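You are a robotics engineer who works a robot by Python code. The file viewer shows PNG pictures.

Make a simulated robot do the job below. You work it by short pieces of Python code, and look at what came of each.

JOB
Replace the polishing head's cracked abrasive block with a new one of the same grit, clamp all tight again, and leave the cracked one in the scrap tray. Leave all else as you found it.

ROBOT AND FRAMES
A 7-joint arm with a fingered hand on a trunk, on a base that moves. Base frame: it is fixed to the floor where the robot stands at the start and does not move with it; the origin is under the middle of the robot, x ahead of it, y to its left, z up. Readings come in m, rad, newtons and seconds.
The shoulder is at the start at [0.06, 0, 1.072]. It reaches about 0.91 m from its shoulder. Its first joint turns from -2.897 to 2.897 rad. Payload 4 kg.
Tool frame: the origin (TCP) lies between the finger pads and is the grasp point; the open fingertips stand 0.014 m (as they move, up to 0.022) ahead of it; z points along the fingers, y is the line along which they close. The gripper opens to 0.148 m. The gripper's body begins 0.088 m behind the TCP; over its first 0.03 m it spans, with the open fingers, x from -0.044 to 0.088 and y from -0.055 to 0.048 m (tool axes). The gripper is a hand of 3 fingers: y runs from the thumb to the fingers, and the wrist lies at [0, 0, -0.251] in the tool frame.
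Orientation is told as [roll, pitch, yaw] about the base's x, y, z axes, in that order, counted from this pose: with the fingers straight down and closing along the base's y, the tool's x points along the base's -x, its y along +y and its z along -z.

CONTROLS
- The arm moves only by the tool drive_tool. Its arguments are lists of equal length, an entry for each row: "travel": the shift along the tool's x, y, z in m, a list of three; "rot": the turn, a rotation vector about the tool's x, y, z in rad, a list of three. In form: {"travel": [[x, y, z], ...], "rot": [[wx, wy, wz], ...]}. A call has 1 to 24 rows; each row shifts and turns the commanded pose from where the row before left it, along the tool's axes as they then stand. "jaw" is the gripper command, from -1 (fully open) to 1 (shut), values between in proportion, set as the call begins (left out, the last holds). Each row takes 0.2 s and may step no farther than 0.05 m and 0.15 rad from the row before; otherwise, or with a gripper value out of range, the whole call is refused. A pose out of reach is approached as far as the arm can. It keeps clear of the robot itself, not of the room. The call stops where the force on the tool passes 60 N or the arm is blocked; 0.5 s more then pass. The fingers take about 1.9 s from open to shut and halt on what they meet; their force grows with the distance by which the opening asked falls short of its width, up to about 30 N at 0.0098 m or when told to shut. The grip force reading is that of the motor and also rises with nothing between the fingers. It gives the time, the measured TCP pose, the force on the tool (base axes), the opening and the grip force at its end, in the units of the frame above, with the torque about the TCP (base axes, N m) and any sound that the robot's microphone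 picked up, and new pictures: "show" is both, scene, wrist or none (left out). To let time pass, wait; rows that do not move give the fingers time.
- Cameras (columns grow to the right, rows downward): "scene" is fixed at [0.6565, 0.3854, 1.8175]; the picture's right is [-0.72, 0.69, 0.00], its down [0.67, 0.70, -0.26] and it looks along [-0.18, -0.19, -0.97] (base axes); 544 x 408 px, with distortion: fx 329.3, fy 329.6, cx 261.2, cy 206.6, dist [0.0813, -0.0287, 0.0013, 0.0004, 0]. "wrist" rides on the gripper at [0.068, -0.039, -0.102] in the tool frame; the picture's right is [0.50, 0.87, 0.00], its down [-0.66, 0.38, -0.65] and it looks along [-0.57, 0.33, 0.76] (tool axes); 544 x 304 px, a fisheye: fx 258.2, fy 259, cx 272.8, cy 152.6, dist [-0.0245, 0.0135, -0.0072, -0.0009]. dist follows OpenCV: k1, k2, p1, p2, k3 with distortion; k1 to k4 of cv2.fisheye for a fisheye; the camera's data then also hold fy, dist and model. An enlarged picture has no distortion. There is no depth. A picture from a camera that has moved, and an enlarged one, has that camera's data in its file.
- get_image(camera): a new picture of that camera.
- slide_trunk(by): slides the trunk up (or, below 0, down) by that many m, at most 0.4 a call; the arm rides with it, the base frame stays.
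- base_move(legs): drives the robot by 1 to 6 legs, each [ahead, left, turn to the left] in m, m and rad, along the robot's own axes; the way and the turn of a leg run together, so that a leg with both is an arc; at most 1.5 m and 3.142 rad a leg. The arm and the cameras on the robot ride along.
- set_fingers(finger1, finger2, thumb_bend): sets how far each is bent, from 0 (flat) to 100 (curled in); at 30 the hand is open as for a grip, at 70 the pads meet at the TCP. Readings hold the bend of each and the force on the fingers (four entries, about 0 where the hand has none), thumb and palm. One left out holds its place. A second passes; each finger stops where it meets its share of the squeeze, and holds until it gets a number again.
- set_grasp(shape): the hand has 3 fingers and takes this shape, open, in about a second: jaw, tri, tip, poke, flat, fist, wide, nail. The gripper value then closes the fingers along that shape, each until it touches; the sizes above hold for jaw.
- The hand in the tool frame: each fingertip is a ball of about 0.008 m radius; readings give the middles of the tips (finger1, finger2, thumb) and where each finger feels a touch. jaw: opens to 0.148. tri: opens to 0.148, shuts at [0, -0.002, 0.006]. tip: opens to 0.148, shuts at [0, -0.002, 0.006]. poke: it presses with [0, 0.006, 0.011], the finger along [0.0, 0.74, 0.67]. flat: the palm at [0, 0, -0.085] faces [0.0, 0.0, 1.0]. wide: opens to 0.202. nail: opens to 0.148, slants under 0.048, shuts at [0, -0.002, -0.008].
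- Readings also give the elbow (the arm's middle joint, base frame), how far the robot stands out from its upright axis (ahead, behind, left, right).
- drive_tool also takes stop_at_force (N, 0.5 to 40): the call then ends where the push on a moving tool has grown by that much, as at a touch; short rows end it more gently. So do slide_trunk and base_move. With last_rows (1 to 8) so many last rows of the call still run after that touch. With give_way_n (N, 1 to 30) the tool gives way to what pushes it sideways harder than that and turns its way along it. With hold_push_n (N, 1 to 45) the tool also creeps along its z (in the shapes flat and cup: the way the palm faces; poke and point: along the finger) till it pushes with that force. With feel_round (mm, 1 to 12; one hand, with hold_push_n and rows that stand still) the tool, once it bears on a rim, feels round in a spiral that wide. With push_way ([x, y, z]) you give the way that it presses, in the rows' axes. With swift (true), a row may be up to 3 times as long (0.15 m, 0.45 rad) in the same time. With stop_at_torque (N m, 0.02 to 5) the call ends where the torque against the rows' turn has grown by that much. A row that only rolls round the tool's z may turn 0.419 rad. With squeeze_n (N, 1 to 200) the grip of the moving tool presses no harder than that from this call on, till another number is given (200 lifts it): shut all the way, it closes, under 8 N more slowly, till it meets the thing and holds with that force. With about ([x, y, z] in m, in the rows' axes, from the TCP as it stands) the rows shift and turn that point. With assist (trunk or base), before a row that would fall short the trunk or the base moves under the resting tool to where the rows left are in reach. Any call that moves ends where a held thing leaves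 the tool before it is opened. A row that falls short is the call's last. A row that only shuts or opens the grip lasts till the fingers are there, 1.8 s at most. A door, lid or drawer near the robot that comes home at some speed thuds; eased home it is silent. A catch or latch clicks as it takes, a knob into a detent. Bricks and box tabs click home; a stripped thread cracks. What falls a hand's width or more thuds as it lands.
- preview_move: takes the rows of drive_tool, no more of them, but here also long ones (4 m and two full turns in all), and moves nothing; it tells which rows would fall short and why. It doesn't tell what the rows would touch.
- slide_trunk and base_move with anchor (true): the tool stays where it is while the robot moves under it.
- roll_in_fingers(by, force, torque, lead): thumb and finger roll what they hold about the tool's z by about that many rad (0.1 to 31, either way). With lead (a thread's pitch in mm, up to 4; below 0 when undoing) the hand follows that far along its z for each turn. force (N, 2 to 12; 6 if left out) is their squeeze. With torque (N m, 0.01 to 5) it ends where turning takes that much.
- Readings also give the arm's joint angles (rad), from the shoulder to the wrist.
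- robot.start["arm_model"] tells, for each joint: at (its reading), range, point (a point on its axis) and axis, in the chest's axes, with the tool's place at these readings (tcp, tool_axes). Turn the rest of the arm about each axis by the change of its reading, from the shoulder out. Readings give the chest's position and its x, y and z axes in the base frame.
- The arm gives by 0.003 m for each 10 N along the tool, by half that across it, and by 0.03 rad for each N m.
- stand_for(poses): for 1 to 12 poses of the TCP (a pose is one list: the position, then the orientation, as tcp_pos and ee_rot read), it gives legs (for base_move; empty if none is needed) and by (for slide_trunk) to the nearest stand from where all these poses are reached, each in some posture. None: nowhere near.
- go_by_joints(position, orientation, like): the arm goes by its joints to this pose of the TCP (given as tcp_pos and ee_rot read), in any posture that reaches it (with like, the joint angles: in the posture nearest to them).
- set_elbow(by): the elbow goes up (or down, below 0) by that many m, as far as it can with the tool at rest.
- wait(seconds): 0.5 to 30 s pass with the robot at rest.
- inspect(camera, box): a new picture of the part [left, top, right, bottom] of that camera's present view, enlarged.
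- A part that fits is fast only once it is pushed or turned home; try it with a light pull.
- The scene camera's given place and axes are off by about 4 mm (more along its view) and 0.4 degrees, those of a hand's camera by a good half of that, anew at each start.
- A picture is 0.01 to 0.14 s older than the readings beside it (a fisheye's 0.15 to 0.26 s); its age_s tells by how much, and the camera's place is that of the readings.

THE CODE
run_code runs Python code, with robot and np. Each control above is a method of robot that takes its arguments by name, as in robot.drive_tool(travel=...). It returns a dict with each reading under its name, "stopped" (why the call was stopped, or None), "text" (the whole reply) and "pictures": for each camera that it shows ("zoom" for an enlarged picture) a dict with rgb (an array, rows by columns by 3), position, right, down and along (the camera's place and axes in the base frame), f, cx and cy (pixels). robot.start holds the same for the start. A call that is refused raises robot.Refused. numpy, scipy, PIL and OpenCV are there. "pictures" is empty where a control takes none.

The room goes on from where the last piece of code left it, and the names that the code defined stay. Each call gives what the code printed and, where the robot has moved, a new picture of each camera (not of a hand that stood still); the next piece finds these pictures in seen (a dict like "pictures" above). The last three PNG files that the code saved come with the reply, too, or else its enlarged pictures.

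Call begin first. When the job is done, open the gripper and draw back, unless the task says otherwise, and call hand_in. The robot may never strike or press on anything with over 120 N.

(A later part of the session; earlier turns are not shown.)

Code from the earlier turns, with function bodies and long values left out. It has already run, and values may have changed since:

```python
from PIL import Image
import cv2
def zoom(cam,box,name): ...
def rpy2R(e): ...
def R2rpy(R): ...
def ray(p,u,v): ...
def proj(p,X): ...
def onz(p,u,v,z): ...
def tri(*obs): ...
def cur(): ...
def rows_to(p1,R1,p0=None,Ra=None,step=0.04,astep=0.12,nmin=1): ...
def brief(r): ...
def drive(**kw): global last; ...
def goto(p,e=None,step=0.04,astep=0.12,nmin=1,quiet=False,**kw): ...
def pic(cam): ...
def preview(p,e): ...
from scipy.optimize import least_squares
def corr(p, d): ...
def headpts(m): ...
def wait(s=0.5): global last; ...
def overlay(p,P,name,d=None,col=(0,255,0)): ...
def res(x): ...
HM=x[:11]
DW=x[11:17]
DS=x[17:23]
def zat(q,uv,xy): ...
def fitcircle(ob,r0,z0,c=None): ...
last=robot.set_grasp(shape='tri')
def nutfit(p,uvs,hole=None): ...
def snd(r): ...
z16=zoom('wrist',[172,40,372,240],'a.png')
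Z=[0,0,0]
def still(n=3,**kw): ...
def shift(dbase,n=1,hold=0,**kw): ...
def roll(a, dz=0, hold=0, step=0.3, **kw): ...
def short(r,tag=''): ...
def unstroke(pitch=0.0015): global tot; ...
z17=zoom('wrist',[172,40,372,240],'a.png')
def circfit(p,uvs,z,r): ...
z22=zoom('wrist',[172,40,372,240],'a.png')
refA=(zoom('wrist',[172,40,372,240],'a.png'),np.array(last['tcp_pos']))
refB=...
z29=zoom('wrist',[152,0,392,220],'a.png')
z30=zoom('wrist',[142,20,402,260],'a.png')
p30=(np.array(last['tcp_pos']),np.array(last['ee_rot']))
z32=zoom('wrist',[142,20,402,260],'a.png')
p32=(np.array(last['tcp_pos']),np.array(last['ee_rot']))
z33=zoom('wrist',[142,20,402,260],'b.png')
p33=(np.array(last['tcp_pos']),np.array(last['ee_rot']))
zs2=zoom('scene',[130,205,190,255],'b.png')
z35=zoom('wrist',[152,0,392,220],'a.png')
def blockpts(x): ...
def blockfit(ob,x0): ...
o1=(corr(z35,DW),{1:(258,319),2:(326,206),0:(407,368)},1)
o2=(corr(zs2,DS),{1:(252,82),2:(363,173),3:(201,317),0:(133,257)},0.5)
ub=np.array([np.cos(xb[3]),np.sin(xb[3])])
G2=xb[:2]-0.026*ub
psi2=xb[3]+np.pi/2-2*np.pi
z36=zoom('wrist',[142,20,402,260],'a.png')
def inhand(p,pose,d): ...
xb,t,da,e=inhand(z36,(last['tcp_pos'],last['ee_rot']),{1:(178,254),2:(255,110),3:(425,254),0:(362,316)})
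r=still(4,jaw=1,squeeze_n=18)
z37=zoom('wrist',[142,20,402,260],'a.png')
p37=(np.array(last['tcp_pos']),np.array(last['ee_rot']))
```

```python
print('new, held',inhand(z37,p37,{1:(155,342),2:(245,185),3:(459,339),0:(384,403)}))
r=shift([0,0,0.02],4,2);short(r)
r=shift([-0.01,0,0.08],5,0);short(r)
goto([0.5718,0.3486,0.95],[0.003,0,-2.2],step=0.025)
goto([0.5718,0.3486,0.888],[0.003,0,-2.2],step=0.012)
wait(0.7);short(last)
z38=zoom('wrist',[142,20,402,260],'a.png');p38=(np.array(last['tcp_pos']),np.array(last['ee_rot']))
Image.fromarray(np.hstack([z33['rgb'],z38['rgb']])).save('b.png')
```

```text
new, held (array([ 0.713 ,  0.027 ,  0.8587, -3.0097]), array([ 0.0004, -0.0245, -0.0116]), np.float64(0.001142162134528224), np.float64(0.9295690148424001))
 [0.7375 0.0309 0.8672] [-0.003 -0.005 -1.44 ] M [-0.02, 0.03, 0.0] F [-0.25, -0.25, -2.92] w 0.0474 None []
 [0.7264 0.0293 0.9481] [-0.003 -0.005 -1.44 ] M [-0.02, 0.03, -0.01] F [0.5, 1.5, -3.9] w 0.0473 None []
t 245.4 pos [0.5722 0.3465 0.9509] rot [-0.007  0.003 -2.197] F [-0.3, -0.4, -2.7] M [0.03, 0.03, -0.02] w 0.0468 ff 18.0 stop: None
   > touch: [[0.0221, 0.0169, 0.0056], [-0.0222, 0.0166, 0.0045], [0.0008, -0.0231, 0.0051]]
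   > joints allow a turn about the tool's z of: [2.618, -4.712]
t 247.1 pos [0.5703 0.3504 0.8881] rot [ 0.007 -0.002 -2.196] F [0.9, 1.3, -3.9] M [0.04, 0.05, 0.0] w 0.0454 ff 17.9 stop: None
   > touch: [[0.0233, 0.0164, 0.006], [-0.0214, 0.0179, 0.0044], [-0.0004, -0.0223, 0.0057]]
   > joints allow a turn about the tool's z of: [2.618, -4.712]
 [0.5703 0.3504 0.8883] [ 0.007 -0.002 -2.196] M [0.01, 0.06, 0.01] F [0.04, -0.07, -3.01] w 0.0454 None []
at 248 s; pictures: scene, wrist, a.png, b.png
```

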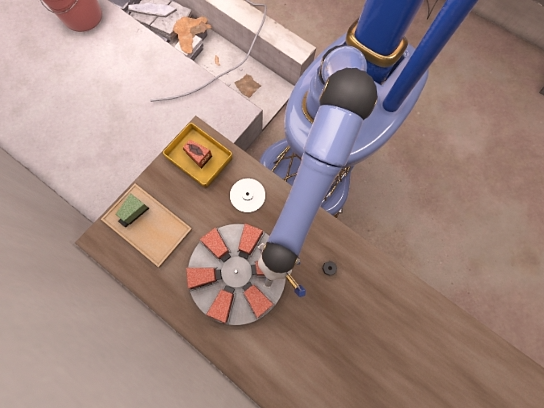

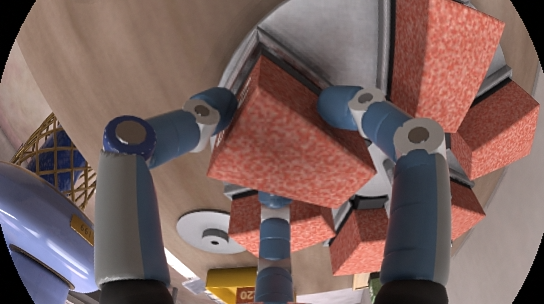

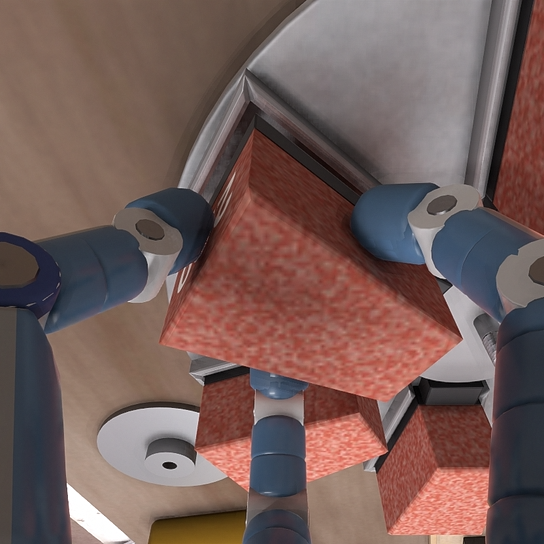

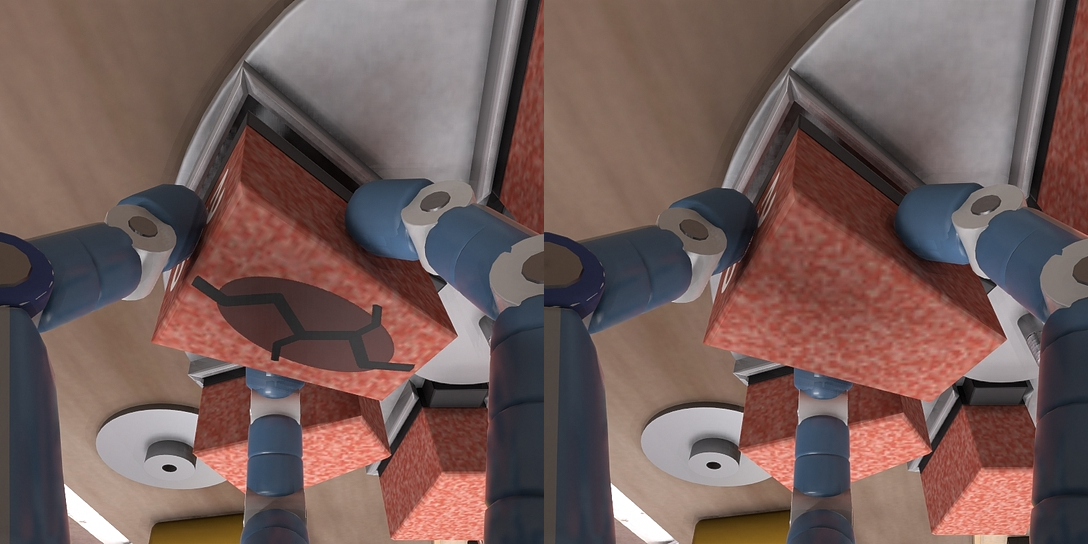

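```python
xb,t,da,e=inhand(z38,p38,{1:(160,342),2:(250,189),3:(462,341),0:(387,403)});print(xb,t,da,e)
for nm,p,uvs in (('30',z30,[(239,74),(185,482),(395,489)]),('32',z32,[(239,75),(186,483),(396,490)]),('33',z33,[(245,62),(193,453),(390,455)]),('38',z38,[(247,70),(196,447),(387,449)])):
    q=corr(p,DW);print(nm,onz(q,*uvs[0],0.836),onz(q,*uvs[1],0.882),onz(q,*uvs[2],0.882))
```

```text
[ 0.5547  0.3634  0.8998 -3.7676] [ 0.0014 -0.0202 -0.0116] -0.000848936860599725 1.3033719160910664
30 [0.5675 0.3966 0.836 ] [0.5259 0.2576 0.882 ] [0.6126 0.2425 0.882 ]
32 [0.5674 0.3969 0.836 ] [0.5265 0.2584 0.882 ] [0.6127 0.2433 0.882 ]
33 [0.5665 0.3961 0.836 ] [0.5249 0.2551 0.882 ] [0.6113 0.2447 0.882 ]
38 [0.5687 0.3954 0.836 ] [0.5285 0.2569 0.882 ] [0.6134 0.2463 0.882 ]
at 248 s; pictures: none, as the robot has not moved
```

```python
def camtool(p,pose):
    Rc=rpy2R(pose[1]);return Rc.T@(p['position']-np.array(pose[0])),Rc.T@p['along']
for p,pose in ((z30,p30),(z32,p32),(z33,p33),(z37,p37),(z38,p38)): print(camtool(p,pose),pose)
wait(0.5);short(last)
z38=zoom('wrist',[142,20,402,260],'a.png');p38=(np.array(last['tcp_pos']),np.array(last['ee_rot']))
print(camtool(z38,p38))
xb,t,da,e=inhand(z38,p38,{1:(160,342),2:(250,189),3:(462,341),0:(387,403)});print(xb,t,da,e)
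for nm,p,uvs in (('38',z38,[(247,70),(196,447),(387,449)]),):
    q=corr(p,DW);print(nm,onz(q,*uvs[0],0.836),onz(q,*uvs[1],0.882),onz(q,*uvs[2],0.882))
```

```text
(array([ 0.0683, -0.039 , -0.1021]), array([-0.5654,  0.3256,  0.7579])) (array([0.5726, 0.348 , 0.8702]), array([ 0.004,  0.   , -2.201]))
(array([ 0.0683, -0.0391, -0.102 ]), array([-0.5646,  0.3259,  0.7584])) (array([0.5725, 0.3482, 0.8697]), array([ 0.003,  0.   , -2.201]))
(array([ 0.0677, -0.0392, -0.1019]), array([-0.5658,  0.3258,  0.7575])) (array([0.5712, 0.3479, 0.8844]), array([ 0.003, -0.002, -2.201]))
(array([ 0.0681, -0.0396, -0.1009]), array([-0.5646,  0.327 ,  0.7578])) (array([0.7373, 0.0297, 0.8471]), array([-0.001, -0.005, -1.44 ]))
(array([ 0.0692, -0.0368, -0.101 ]), array([-0.5644,  0.3272,  0.7577])) (array([0.5703, 0.3504, 0.8883]), array([ 0.007, -0.002, -2.196]))
 [0.5703 0.3504 0.8883] [ 0.007 -0.002 -2.196] M [0.04, 0.04, 0.03] F [0.22, 0.26, -3.94] w 0.0454 None []
(array([ 0.0692, -0.0368, -0.101 ]), array([-0.5644,  0.3272,  0.7577]))
[ 0.5547  0.3634  0.8998 -3.7677] [ 0.0014 -0.0202 -0.0116] -0.0008537967785047229 1.3027457382333978
38 [0.5687 0.3954 0.836 ] [0.5285 0.2569 0.882 ] [0.6134 0.2463 0.882 ]
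at 248 s; pictures: scene, wrist, a.png
```

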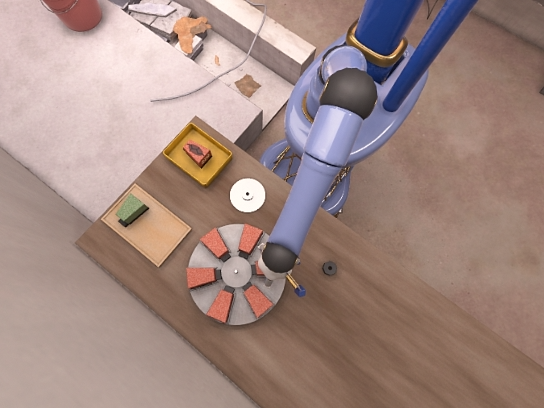

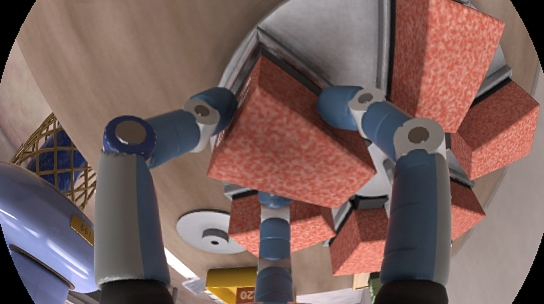

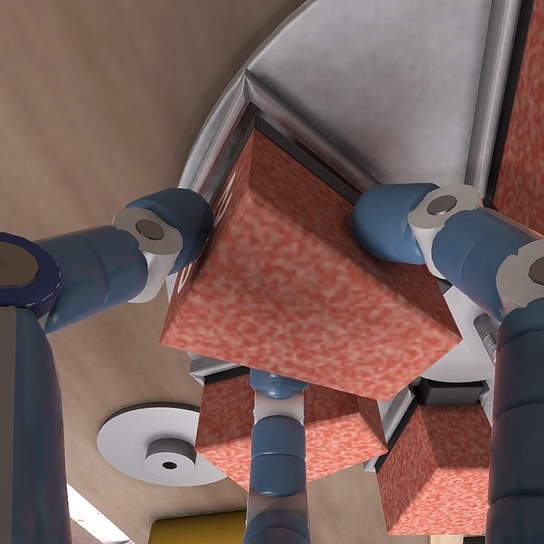

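```python
shift([-0.0013,-0.0007,0],1,2)
r=shift([0,0,-0.024],12,0,stop_at_force=4);short(r)
wait(0.6);short(last)
z39=zoom('wrist',[142,20,402,260],'a.png');p39=(np.array(last['tcp_pos']),np.array(last['ee_rot']))
Image.fromarray(np.hstack([z32['rgb'],z39['rgb']])).save('b.png')
```

```text
[0.5685 0.3495 0.8705] [ 0.007 -0.002 -2.196] M [0.04, 0.02, -0.04] F [0.0, -0.5, -1.3] w 0.0456 stopped in row 12: the force on the tool changed by as much as was asked; the commanded pose now lies on the row's line, as far along as the tool got []
 [0.5685 0.3495 0.8705] [ 0.007 -0.002 -2.196] M [0.01, 0.05, 0.01] F [0.16, -0.17, -1.48] w 0.0456 None []
at 252 s; pictures: scene, wrist, a.png, b.png
```

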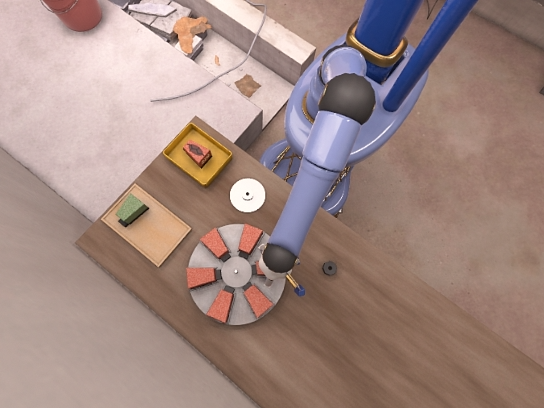

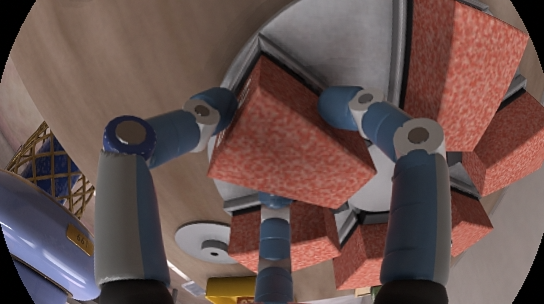

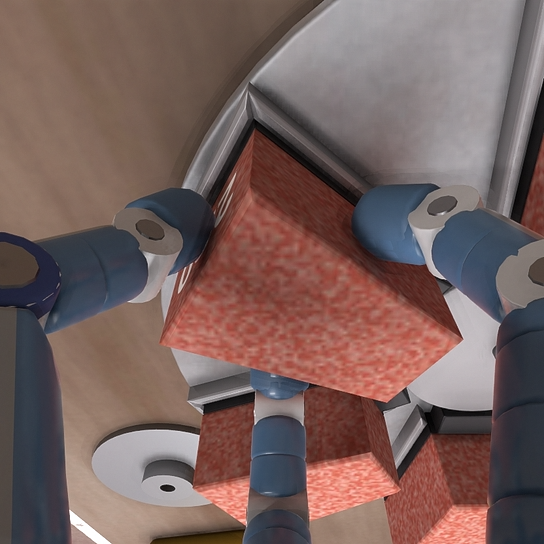

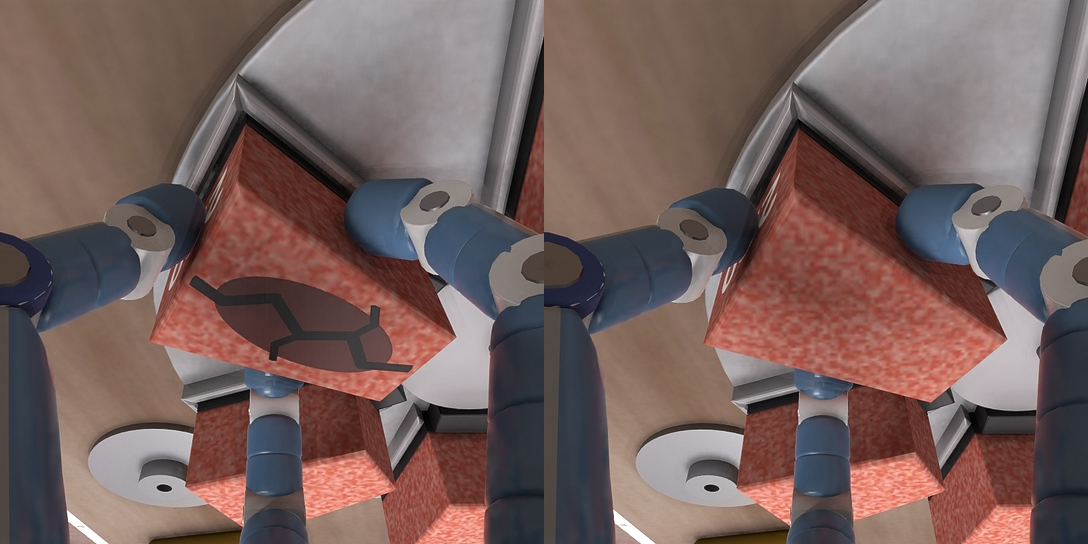

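```python
r=shift([0,0,-0.002],2,4);short(r)
r=still(5,jaw=0.0);short(r)
shift([0,0,0.055],4,1);wait(0.7);short(last)
z40=zoom('wrist',[152,0,392,220],'a.png')
Image.fromarray(np.hstack([z29['rgb'],z40['rgb']])).save('a.png')
goto([0.47,0.125,0.93],[0,0,-0.628],jaw=0.3)
wait(0.7)
z41=zoom('scene',[176,215,296,335],'b.png')
z42=zoom('scene',[215,240,300,300],'c.png')
```

```text
[0.5684 0.3496 0.8702] [ 0.009 -0.002 -2.197] M [-0.02, -0.03, -0.05] F [-0.73, -0.62, 2.79] w 0.0457 None []
 [0.5684 0.3497 0.8701] [ 0.009  0.    -2.195] M [0.03, 0.01, -0.02] F [-0.28, -0.16, 0.08] w 0.0742 None []
 [0.5681 0.3488 0.9223] [ 0.009  0.    -2.195] M [0.0, -0.01, -0.02] F [0.08, 0.15, -0.14] w 0.0742 None []
t 261.5 pos [0.4705 0.1271 0.9311] rot [ 0.001  0.    -0.627] F [-0.7, -0.2, 0.3] M [0.02, 0.02, 0.0] w 0.0527 ff 0.0 stop: None
   > joints allow a turn about the tool's z of: [4.887, -2.269]
at 262 s; pictures: scene, wrist, a.png, b.png, c.png
```

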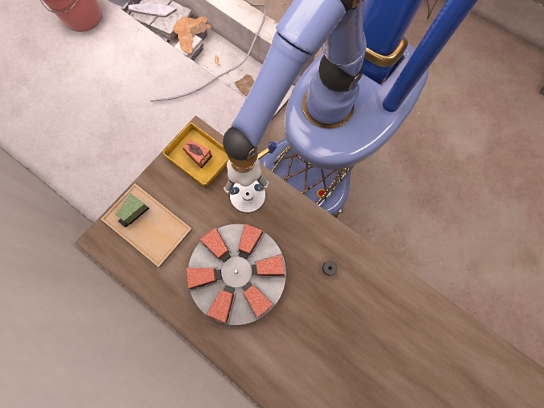

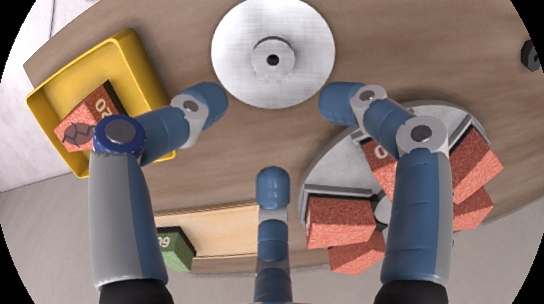

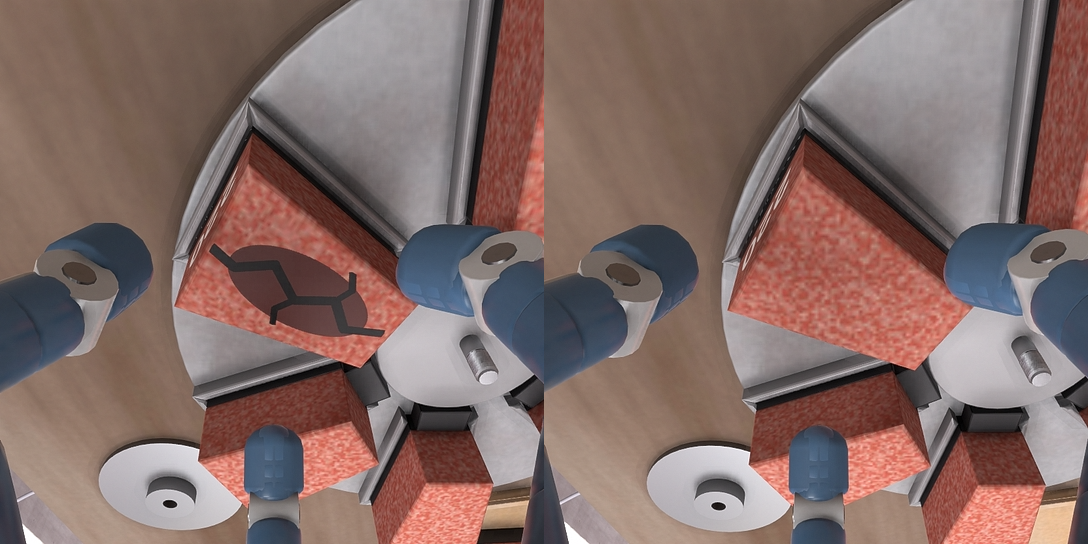

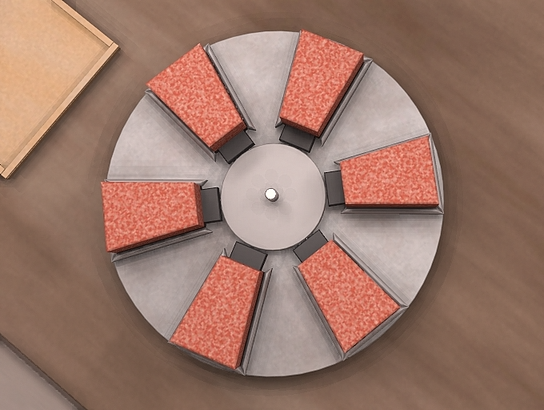

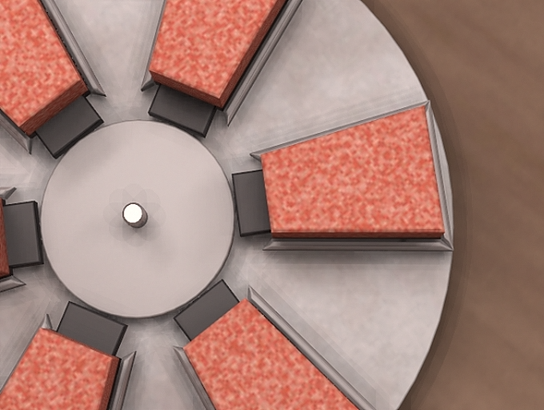

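```python
goto([0.4698,0.1260,0.835],[0,0,-0.628],step=0.02)
r=shift([0,0,-0.022],8,0,stop_at_force=2.5);short(r)
wait(0.7);short(last);print(last['finger forces'],last.get('touch'))
z43=zoom('wrist',[172,40,372,240],'a.png')
```

```text
t 263.6 pos [0.4711 0.1269 0.8356] rot [-0.004  0.    -0.631] F [-0.2, 0.8, 0.3] M [-0.02, -0.03, 0.05] w 0.0527 ff 0.1 stop: None
   > joints allow a turn about the tool's z of: [4.887, -3.142]
 [0.4692 0.127  0.8198] [-0.002  0.    -0.631] M [0.03, 0.03, -0.02] F [0.1, 0.2, 1.1] w 0.0524 stopped in row 7: the force on the tool changed by as much as was asked; the commanded pose now lies on the row's line, as far along as the tool got []
 [0.4692 0.127  0.8202] [-0.002  0.    -0.631] M [0.05, 0.03, 0.05] F [-0.41, -0.22, 1.57] w 0.0517 None []
[2.0, 0.1, 0.0, 0.0, 0.0, 0.0] [[0.0277, 0.0166, 0.0149], None, None]
at 266 s; pictures: scene, wrist, a.png
```

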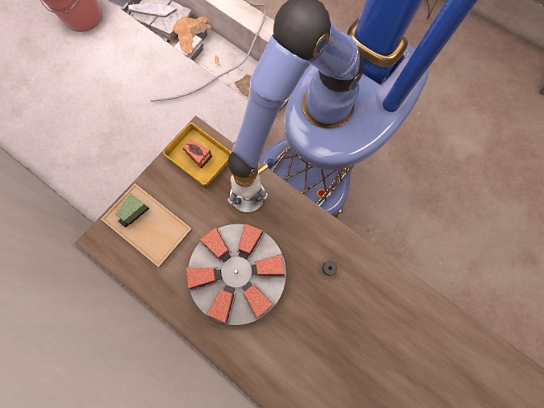

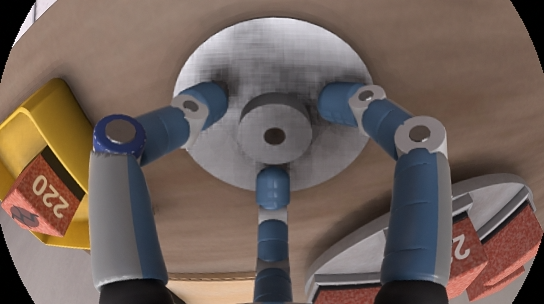

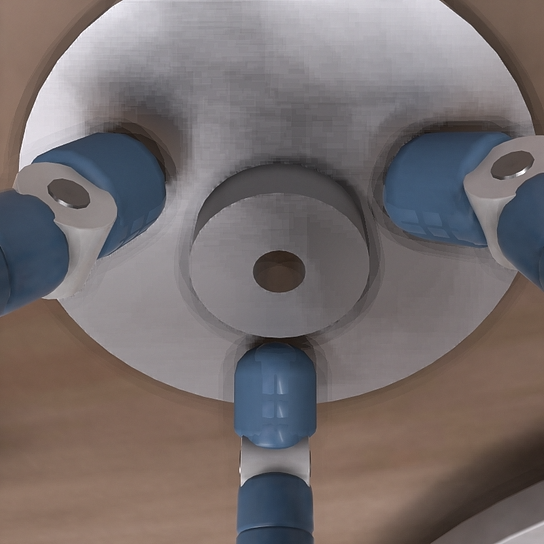

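```python
r=drive(travel=[[0.0004,0.0007,0],Z],rot=[Z,Z]);short(r)
r=still(5,jaw=1,squeeze_n=14,hold_push_n=3);wait(0.5);short(last);print(last['finger forces'],last.get('touch'))
r=shift([0,0,0.010],5,4);short(r)
wait(2);short(last);print(last['finger forces'],last.get('touch'))
z44=zoom('wrist',[172,40,372,240],'a.png')
Image.fromarray(np.hstack([refA[0]['rgb'],z44['rgb']])).save('a.png')
```

```text
[0.47   0.1274 0.8202] [-0.002  0.    -0.631] M [0.05, 0.03, 0.02] F [0.1, -0.7, 2.3] w 0.0522 None []
 [0.4689 0.126  0.8202] [-0.006 -0.001 -0.63 ] M [-0.03, 0.08, 0.03] F [-0.36, -1.06, 3.65] w 0.0322 None []
[12.3, 11.8, 0.0, 0.0, 16.0, 0.0] [[0.0159, 0.0097, 0.006], [-0.0166, 0.0101, 0.0049], [0.0011, -0.0186, 0.0075]]
 [0.4705 0.1269 0.8285] [-0.002 -0.002 -0.632] M [0.0, -0.01, 0.01] F [-0.54, 0.02, -4.6] w 0.0319 None []
 [0.4705 0.1269 0.8284] [-0.002 -0.002 -0.632] M [0.01, 0.02, -0.01] F [0.04, 0.25, -4.86] w 0.032 None []
[12.0, 11.1, 0.0, 0.0, 12.6, 0.0] [[0.0158, 0.0092, 0.0049], [-0.0148, 0.0106, 0.0053], [0.0014, -0.0176, 0.0057]]
at 274 s; pictures: scene, wrist, a.png
```

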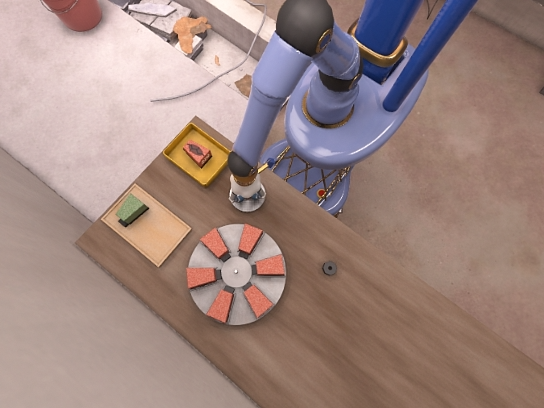

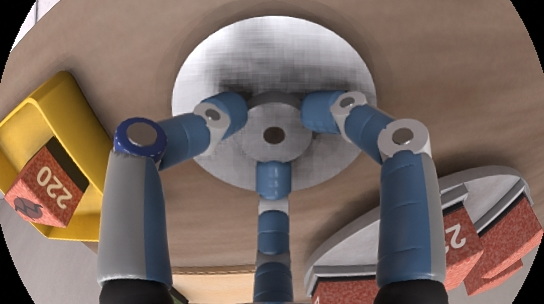

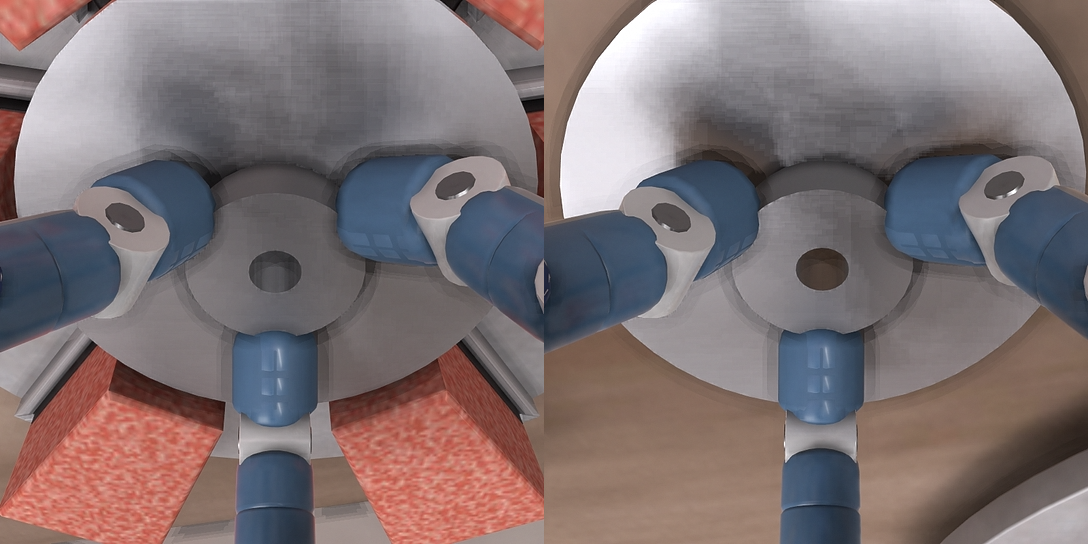

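```python
r=shift([0,0,0.11],10,0);short(r)
goto([0.6596,0.2839,0.94],[-0.001,-0.001,-0.633],step=0.015)
goto([0.6596,0.2839,0.9135],[-0.001,-0.001,-0.633],step=0.008)
wait(0.7);short(last)
z45=zoom('wrist',[122,0,422,280],'a.png')
Image.fromarray(np.hstack([refB[0]['rgb'],z45['rgb']])).save('a.png')
def patchshift(A,B,pts,h=16,s=14):
    a=cv2.cvtColor(A,cv2.COLOR_RGB2GRAY).astype(np.float32);b=cv2.cvtColor(B,cv2.COLOR_RGB2GRAY).astype(np.float32)
    a=cv2.copyMakeBorder(a,40,40,40,40,cv2.BORDER_REPLICATE);b=cv2.copyMakeBorder(b,40,40,40,40,cv2.BORDER_REPLICATE)
    out=[]
    for u,v in pts:
        u+=40;v+=40
        m=cv2.matchTemplate(b[v-h-s:v+h+s+1,u-h-s:u+h+s+1],a[v-h:v+h+1,u-h:u+h+1],cv2.TM_CCOEFF_NORMED)
        j,i=np.unravel_index(m.argmax(),m.shape);du=dv_=0
        if 0<i<2*s: du=0.5*(m[j,i-1]-m[j,i+1])/(m[j,i-1]-2*m[j,i]+m[j,i+1])
        if 0<j<2*s: dv_=0.5*(m[j-1,i]-m[j+1,i])/(m[j-1,i]-2*m[j,i]+m[j+1,i])
        out.append([i-s+du,j-s+dv_,m.max()])
    return np.array(out)
ptsB=[(120,70),(180,60),(60,210),(490,210),(180,385),(365,385),(274,278)]
print(patchshift(refB[0]['rgb'],z45['rgb'],ptsB))
```

```text
[0.4704 0.126  0.9389] [-0.002 -0.002 -0.632] M [0.0, 0.01, 0.0] F [-0.1, 0.6, -4.8] w 0.032 None []
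t 280.5 pos [0.6606 0.2854 0.9401] rot [ 0.    -0.001 -0.632] F [-0.5, -0.6, -5.5] M [-0.02, 0.0, -0.01] w 0.0319 ff 14.0 stop: None
   > touch: [[0.0161, 0.0089, 0.0064], [-0.0145, 0.0114, 0.0056], [0.0012, -0.0168, 0.0058]]
   > joints allow a turn about the tool's z of: [4.014, -2.793]
t 281.7 pos [0.6593 0.2844 0.9127] rot [ 0.002 -0.001 -0.633] F [0.0, -0.6, -4.9] M [0.0, -0.03, -0.01] w 0.0319 ff 13.9 stop: None
   > touch: [[0.016, 0.0089, 0.006], [-0.015, 0.0115, 0.0056], [0.0016, -0.0168, 0.0061]]
   > joints allow a turn about the tool's z of: [4.014, -2.793]
 [0.6595 0.2844 0.9129] [ 0.002 -0.001 -0.633] M [0.03, 0.04, 0.01] F [-0.56, 0.12, -4.78] w 0.0319 None []
[[-1.7079 -0.4949  0.9744]
 [-1.7103 -0.4915  0.9692]
 [-1.4417 -0.0241  0.9869]
 [-1.2237 -0.7183  0.9629]
 [-0.7357 -0.207   0.934 ]
 [-0.8165 -0.6702  0.874 ]
 [ 1.981  -0.8858  0.9878]]
at 282 s; pictures: scene, wrist, a.png
```

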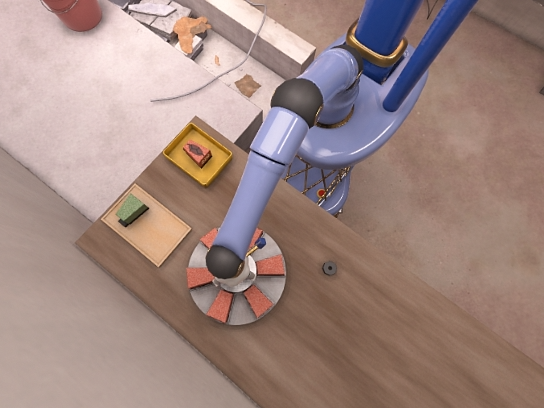

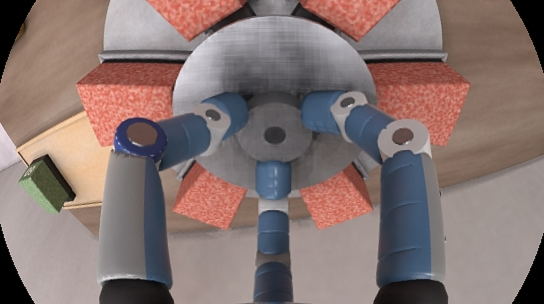

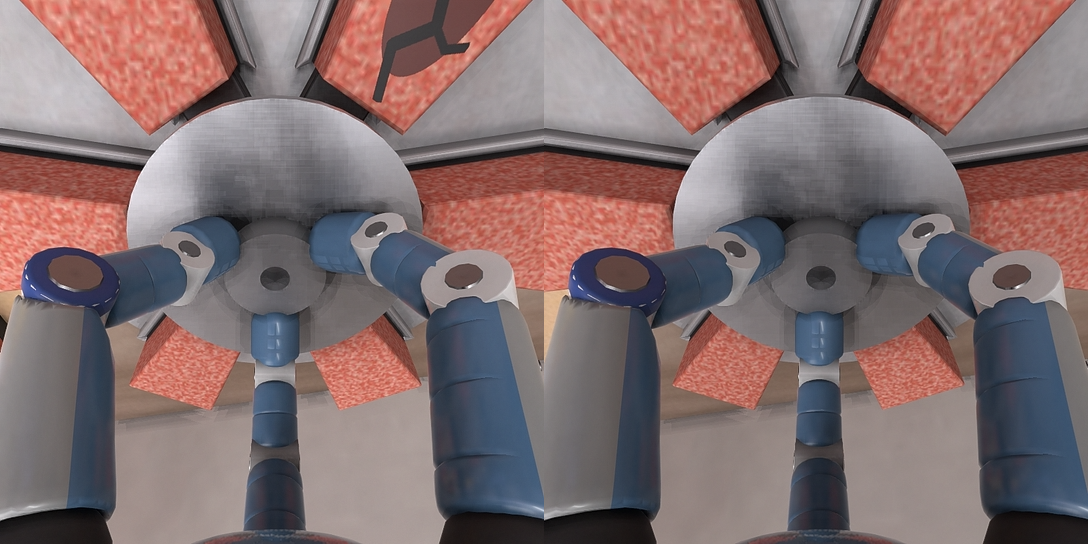

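```python
drive(travel=[[-0.0004,-0.0007,0],Z],rot=[Z,Z])
r=shift([0,0,-0.021],10,2,stop_at_force=3);short(r)
wait(0.7);short(last)
z46=zoom('wrist',[172,40,372,240],'a.png')
Image.fromarray(np.hstack([refA[0]['rgb'],z46['rgb']])).save('a.png')
ptsA=[(25,22),(110,450),(170,490),(420,470),(370,500),(275,271)]
print(patchshift(refA[0]['rgb'],z46['rgb'],ptsA,h=22))
```

```text
[0.6594 0.2839 0.8924] [ 0.002 -0.001 -0.633] M [0.0, 0.03, 0.0] F [0.1, 0.35, -4.73] w 0.0317 None []
 [0.6594 0.2839 0.8924] [ 0.002 -0.001 -0.633] M [0.0, 0.03, 0.0] F [0.28, 0.14, -5.01] w 0.0317 None []
[[ 2.8315  6.8388  0.9833]
 [ 1.4136  0.5595  0.9398]
 [ 0.7609  0.0046  0.9814]
 [-1.3591 -0.2984  0.9625]
 [-1.0075 -0.5595  0.9675]
 [ 4.5863 -2.755   0.9481]]
at 286 s; pictures: scene, wrist, a.png
```

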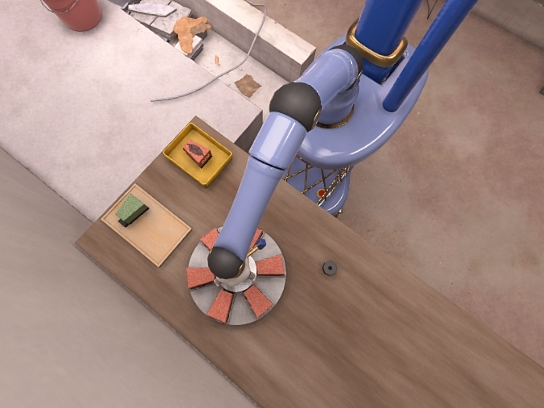

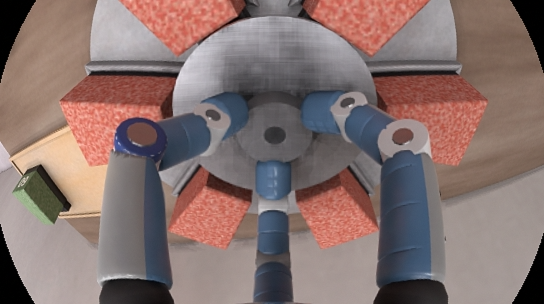

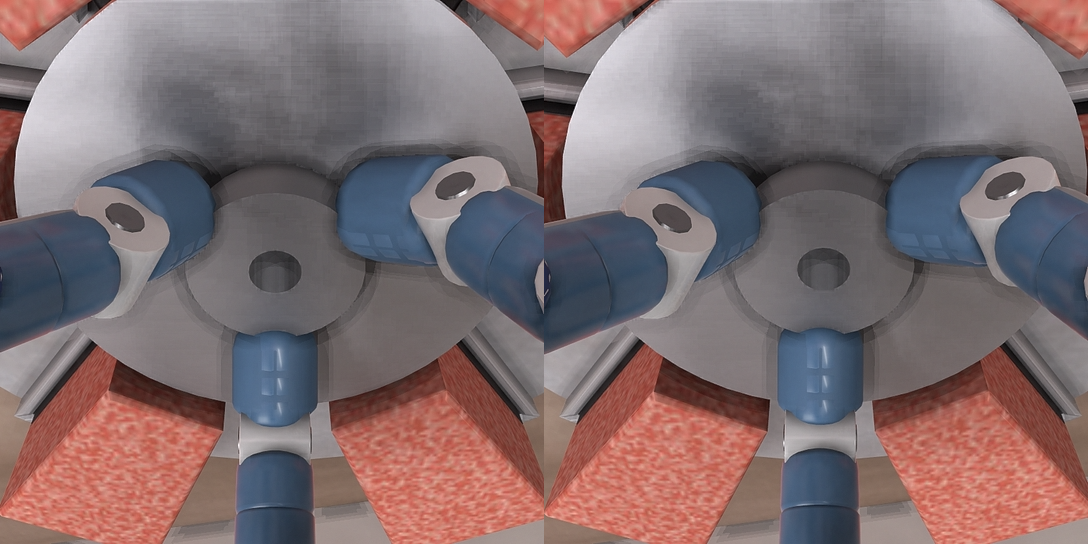

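```python
qa=corr(refA[0],DW)
sh=patchshift(refA[0]['rgb'],z46['rgb'],ptsA,h=22)
Pw=np.array([onz(qa,*uv,0.8815) for uv in ptsA[:5]])
def f(t):
    q=dict(qa);q['position']=qa['position']+t
    return (proj(q,Pw)-np.array(ptsA[:5])-sh[:5,:2]).ravel()
s=least_squares(f,np.zeros(3),x_scale=0.001);print('camera offset',s.x,s.fun)
zh=refA[1][2]-0.004
dh=onz(qa,*(np.array(ptsA[5])+sh[5,:2]),zh)-onz(qa,*ptsA[5],zh);print('disc in hand',dh)
off=s.x+dh;off[2]=0
off-=0.0004*np.array(qa['right']);print(off)
shift(-off,1,2)
r=shift([0,0,-0.020],14,0,stop_at_force=3.5);short(r)
wait(0.7);short(last)
z47=zoom('wrist',[172,40,372,240],'a.png')
```

```text
camera offset [-0.0013  0.0002  0.0009] [ 0.3599 -0.1187 -0.2963 -0.3436 -0.1996 -0.1233 -0.133   0.3413 -0.0121  0.3644]
disc in hand [-0.0006  0.001   0.    ]
[-0.002   0.0009  0.    ]
 [0.6617 0.2819 0.8741] [ 0.002 -0.001 -0.633] M [0.02, -0.02, 0.01] F [-0.5, -0.8, -4.4] w 0.0322 None []
 [0.6616 0.2817 0.874 ] [ 0.002 -0.001 -0.633] M [0.01, 0.01, -0.03] F [0.17, -0.16, -5.01] w 0.0322 None []
at 291 s; pictures: scene, wrist, a.png
```

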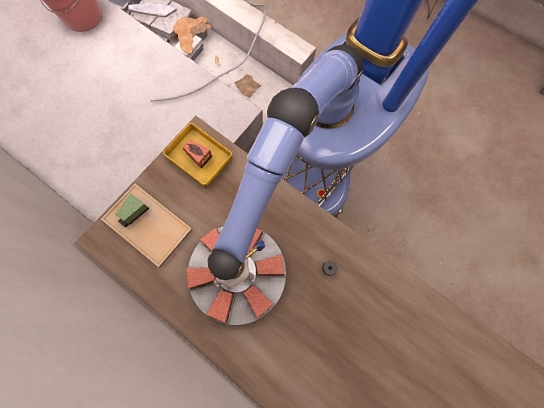

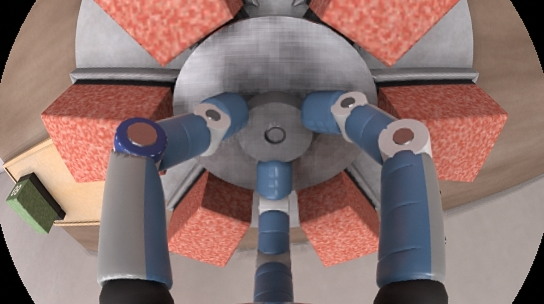

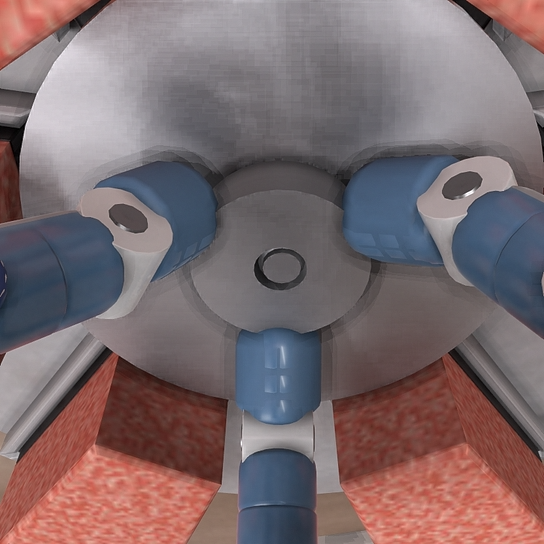

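```python
r=shift([0,0,-0.012],8,0,stop_at_force=5.5);short(r)
r=shift([0,0,-0.001],1,4);short(r)
r=still(5,jaw=0.3);short(r);wait(0.5)
z48=zoom('wrist',[172,40,372,240],'a.png')
Image.fromarray(np.hstack([z22['rgb'],z48['rgb']])).save('a.png')
shift([0,0,0.03],4,0);shift([0,0,0.04],2,0)
goto([0.4496,0.4698,0.935],[0,0,0.4],jaw=0.3,quiet=True)
goto([0.4496,0.4698,0.83],[0,0,0.4],step=0.02)
r=shift([0,0,0.816-last['tcp_pos'][2]],5,2,stop_at_force=2.5);short(r)
wait(0.7)
z49=zoom('wrist',[172,40,372,240],'b.png')
z50=zoom('scene',[220,245,295,300],'c.png')
```

```text
[0.6614 0.2835 0.8664] [ 0.002 -0.001 -0.633] M [-0.04, 0.01, 0.02] F [-0.6, -0.1, -3.6] w 0.0321 stopped in row 8: the force on the tool changed by as much as was asked; the commanded pose now lies on the row's line, as far along as the tool got []
 [0.6613 0.2834 0.8663] [ 0.002 -0.001 -0.633] M [-0.06, 0.04, 0.03] F [-0.82, -0.59, -2.06] w 0.0323 None []
 [0.6607 0.2818 0.8659] [ 0.003 -0.001 -0.633] M [0.09, -0.07, 0.01] F [0.03, -0.28, 1.86] w 0.0539 None []
t 302.5 pos [0.4499 0.4688 0.8262] rot [-0.001  0.001  0.404] F [0.5, 0.0, -0.2] M [-0.03, -0.01, -0.01] w 0.0509 ff 0.1 stop: None
   > joints allow a turn about the tool's z of: [4.887, -2.618]
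 [0.449  0.4699 0.8154] [-0.001  0.001  0.404] M [0.04, -0.02, 0.0] F [0.05, -0.05, -0.36] w 0.0509 None []
at 305 s; pictures: scene, wrist, a.png, b.png, c.png
```

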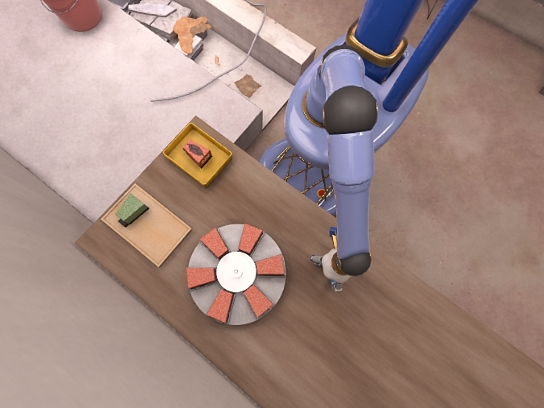

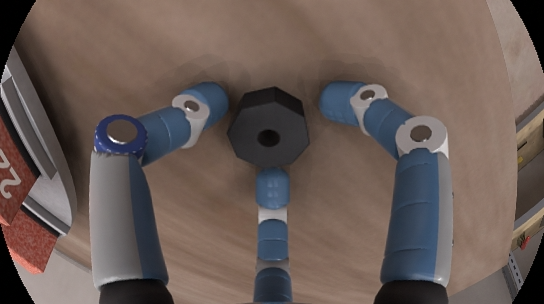

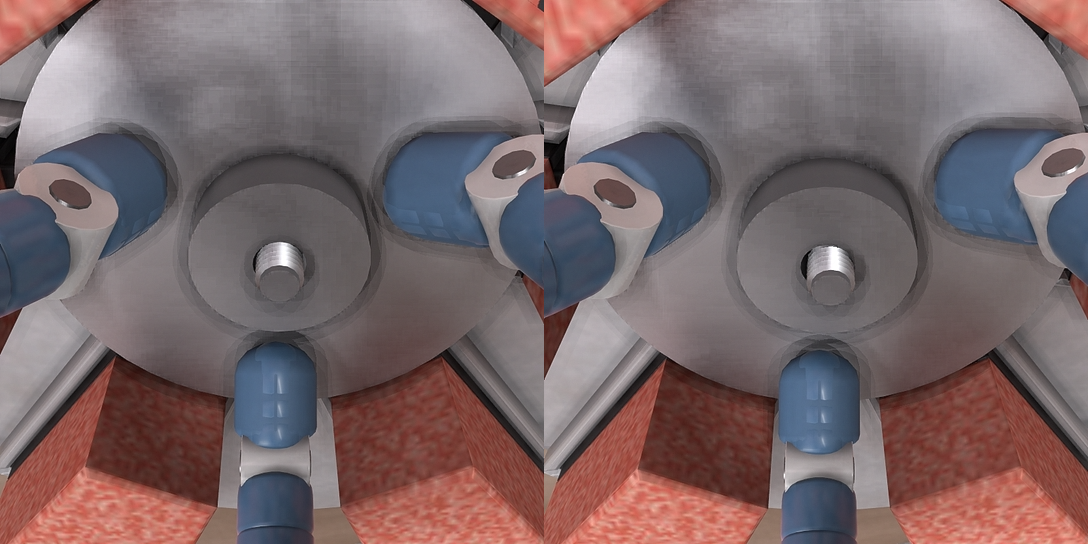

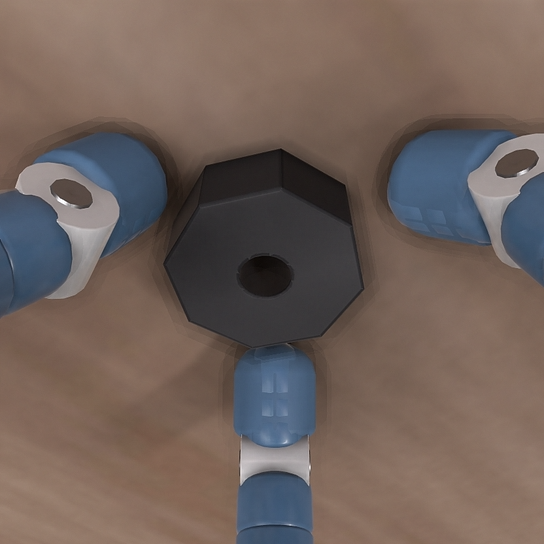

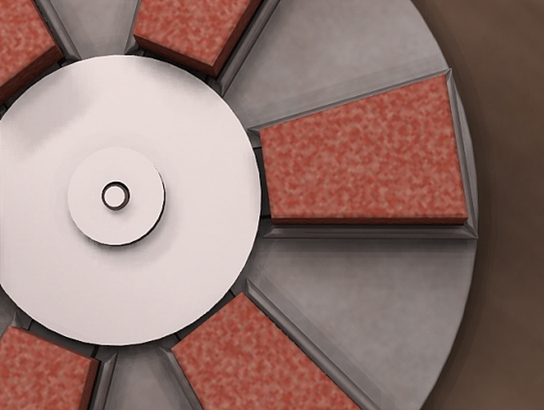

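```python
def nut_in_tool(p,uvs):
    # nominal mount, so that the noise of the readings drops out
    M=np.array([[0.50,0.866,0.0],[-0.654,0.378,-0.655],[-0.567,0.327,0.756]])
    q=dict(p);q['position']=np.array([0.0683,-0.039,-0.102]);q['right'],q['down'],q['along']=M
    q=corr(q,DW)
    X0=np.mean([onz(q,*uv,0) for uv in uvs],0)
    a=[np.arctan2(*(onz(q,*uv,0)-X0)[1::-1]) for uv in uvs]
    k=np.round((np.array(a)-a[0])/(np.pi/4))
    def f(x):
        an=x[3]+k*np.pi/4
        Pn=np.stack([x[0]+0.0211*np.cos(an),x[1]+0.0211*np.sin(an),np.full(len(k),x[2])],1)
        return (proj(q,Pn)-np.array(uvs)).ravel()
    s=least_squares(f,[*X0,a[0]],x_scale=0.001)
    return s.x[:3],np.degrees(s.x[3])%45,np.abs(s.fun).max()
t=nut_in_tool(z49,[(282,188),(351,226),(364,287),(321,335),(252,348),(189,321),(163,264),(199,205)]);print(t)
print(nut_in_tool(z16,[(291,199),(359,235),(372,299),(332,347),(257,359),(194,333),(169,277),(205,214)]))
drive(travel=[[t[0][0],t[0][1],0.0005],Z],rot=[Z,Z])
r=still(5,jaw=1,squeeze_n=15);wait(0.5);short(last);print(last['finger forces'],last.get('touch'))
r=shift([0,0,0.02],4,3);short(r);wait(0.5)
z51=zoom('wrist',[172,40,372,240],'a.png')
Image.fromarray(np.hstack([z17['rgb'],z51['rgb']])).save('a.png')
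```

```text
(array([-0.0008, -0.0019,  0.001 ]), np.float64(23.578057681083692), np.float64(1.118171267497587))
(array([-0.0001, -0.0006, -0.0027]), np.float64(23.334139849000938), np.float64(2.96396652680113))
 [0.4521 0.4676 0.8165] [-0.001  0.001  0.404] M [0.0, 0.01, -0.01] F [-0.29, -0.05, -0.44] w 0.035 None []
[13.9, 13.8, 0.0, 0.0, 14.9, 0.1] [[0.0179, 0.0085, 0.0059], [-0.0176, 0.0098, 0.0053], [0.0003, -0.0196, 0.0061]]
 [0.449  0.4674 0.8353] [-0.001  0.001  0.404] M [0.01, 0.02, -0.03] F [-0.39, -0.13, 0.01] w 0.0353 None []
at 310 s; pictures: scene, wrist, a.png
```

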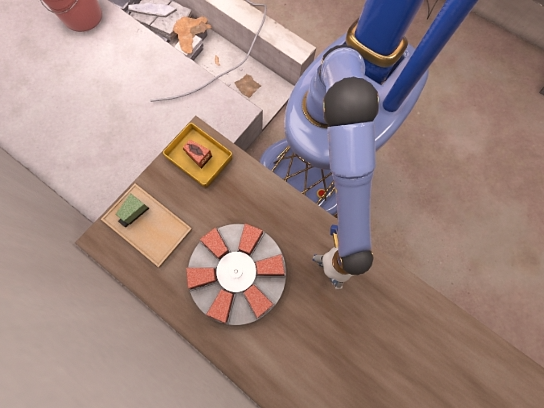

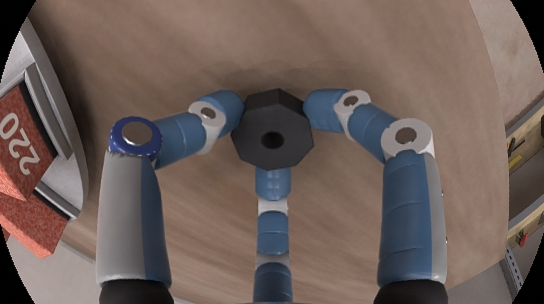

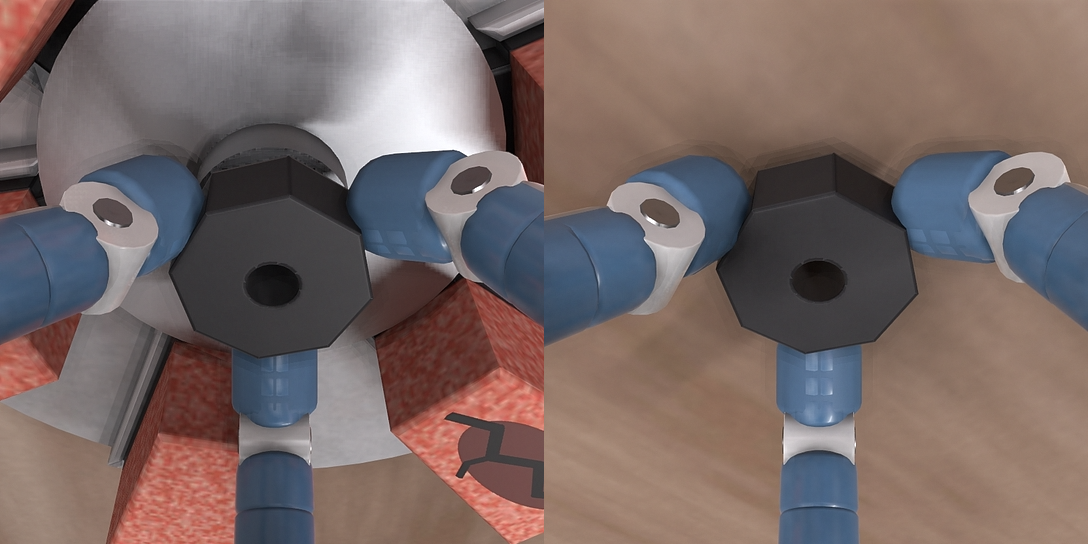

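```python
shift([0,0,0.10],4,0)
goto([0.6601,0.2835,0.935],[0.001,-0.003,1.174],step=0.025)
goto([0.6601,0.2835,0.892],[0.001,-0.003,1.174],step=0.008)
wait(0.7);short(last)
z52=zoom('wrist',[172,40,372,240],'a.png')
Image.fromarray(np.hstack([z17['rgb'],z52['rgb']])).save('a.png')
ptsN=[(30,30),(190,420),(150,480),(430,400),(440,350),(140,520)]
print(patchshift(z17['rgb'],z52['rgb'],ptsN+[(273,284)],h=18,s=20))
```

```text
t 314.0 pos [0.6597 0.2834 0.9329] rot [0.005 0.    1.17 ] F [-0.5, 0.3, -1.4] M [0.0, 0.0, 0.0] w 0.0359 ff 15.3 stop: None
   > touch: [[0.0186, 0.0079, 0.0048], [-0.0181, 0.0073, 0.0047], [0.0, -0.0212, 0.006]]
   > joints allow a turn about the tool's z of: [5.934, -0.873]
t 315.5 pos [0.6613 0.284  0.8939] rot [-0.002 -0.008  1.177] F [-0.2, 0.1, -0.1] M [-0.02, -0.02, -0.02] w 0.0359 ff 15.2 stop: None
   > touch: [[0.0187, 0.0082, 0.0046], [-0.0176, 0.008, 0.005], [-0.0002, -0.0203, 0.0055]]
   > joints allow a turn about the tool's z of: [5.934, -1.047]
 [0.6613 0.2841 0.8941] [-0.002 -0.008  1.177] M [0.0, 0.01, -0.01] F [-0.19, 0.15, -0.63] w 0.036 None []
[[ 18.733  -18.4417   0.98  ]
 [  7.5159 -20.       0.4517]
 [-10.2591  15.9767   0.8559]
 [ -4.893  -20.       0.9248]
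 [ -3.0142 -18.737    0.5142]
 [ -1.6595 -14.0061   0.6807]
 [ -3.8889  -6.0325   0.9575]]
at 316 s; pictures: scene, wrist, a.png
```

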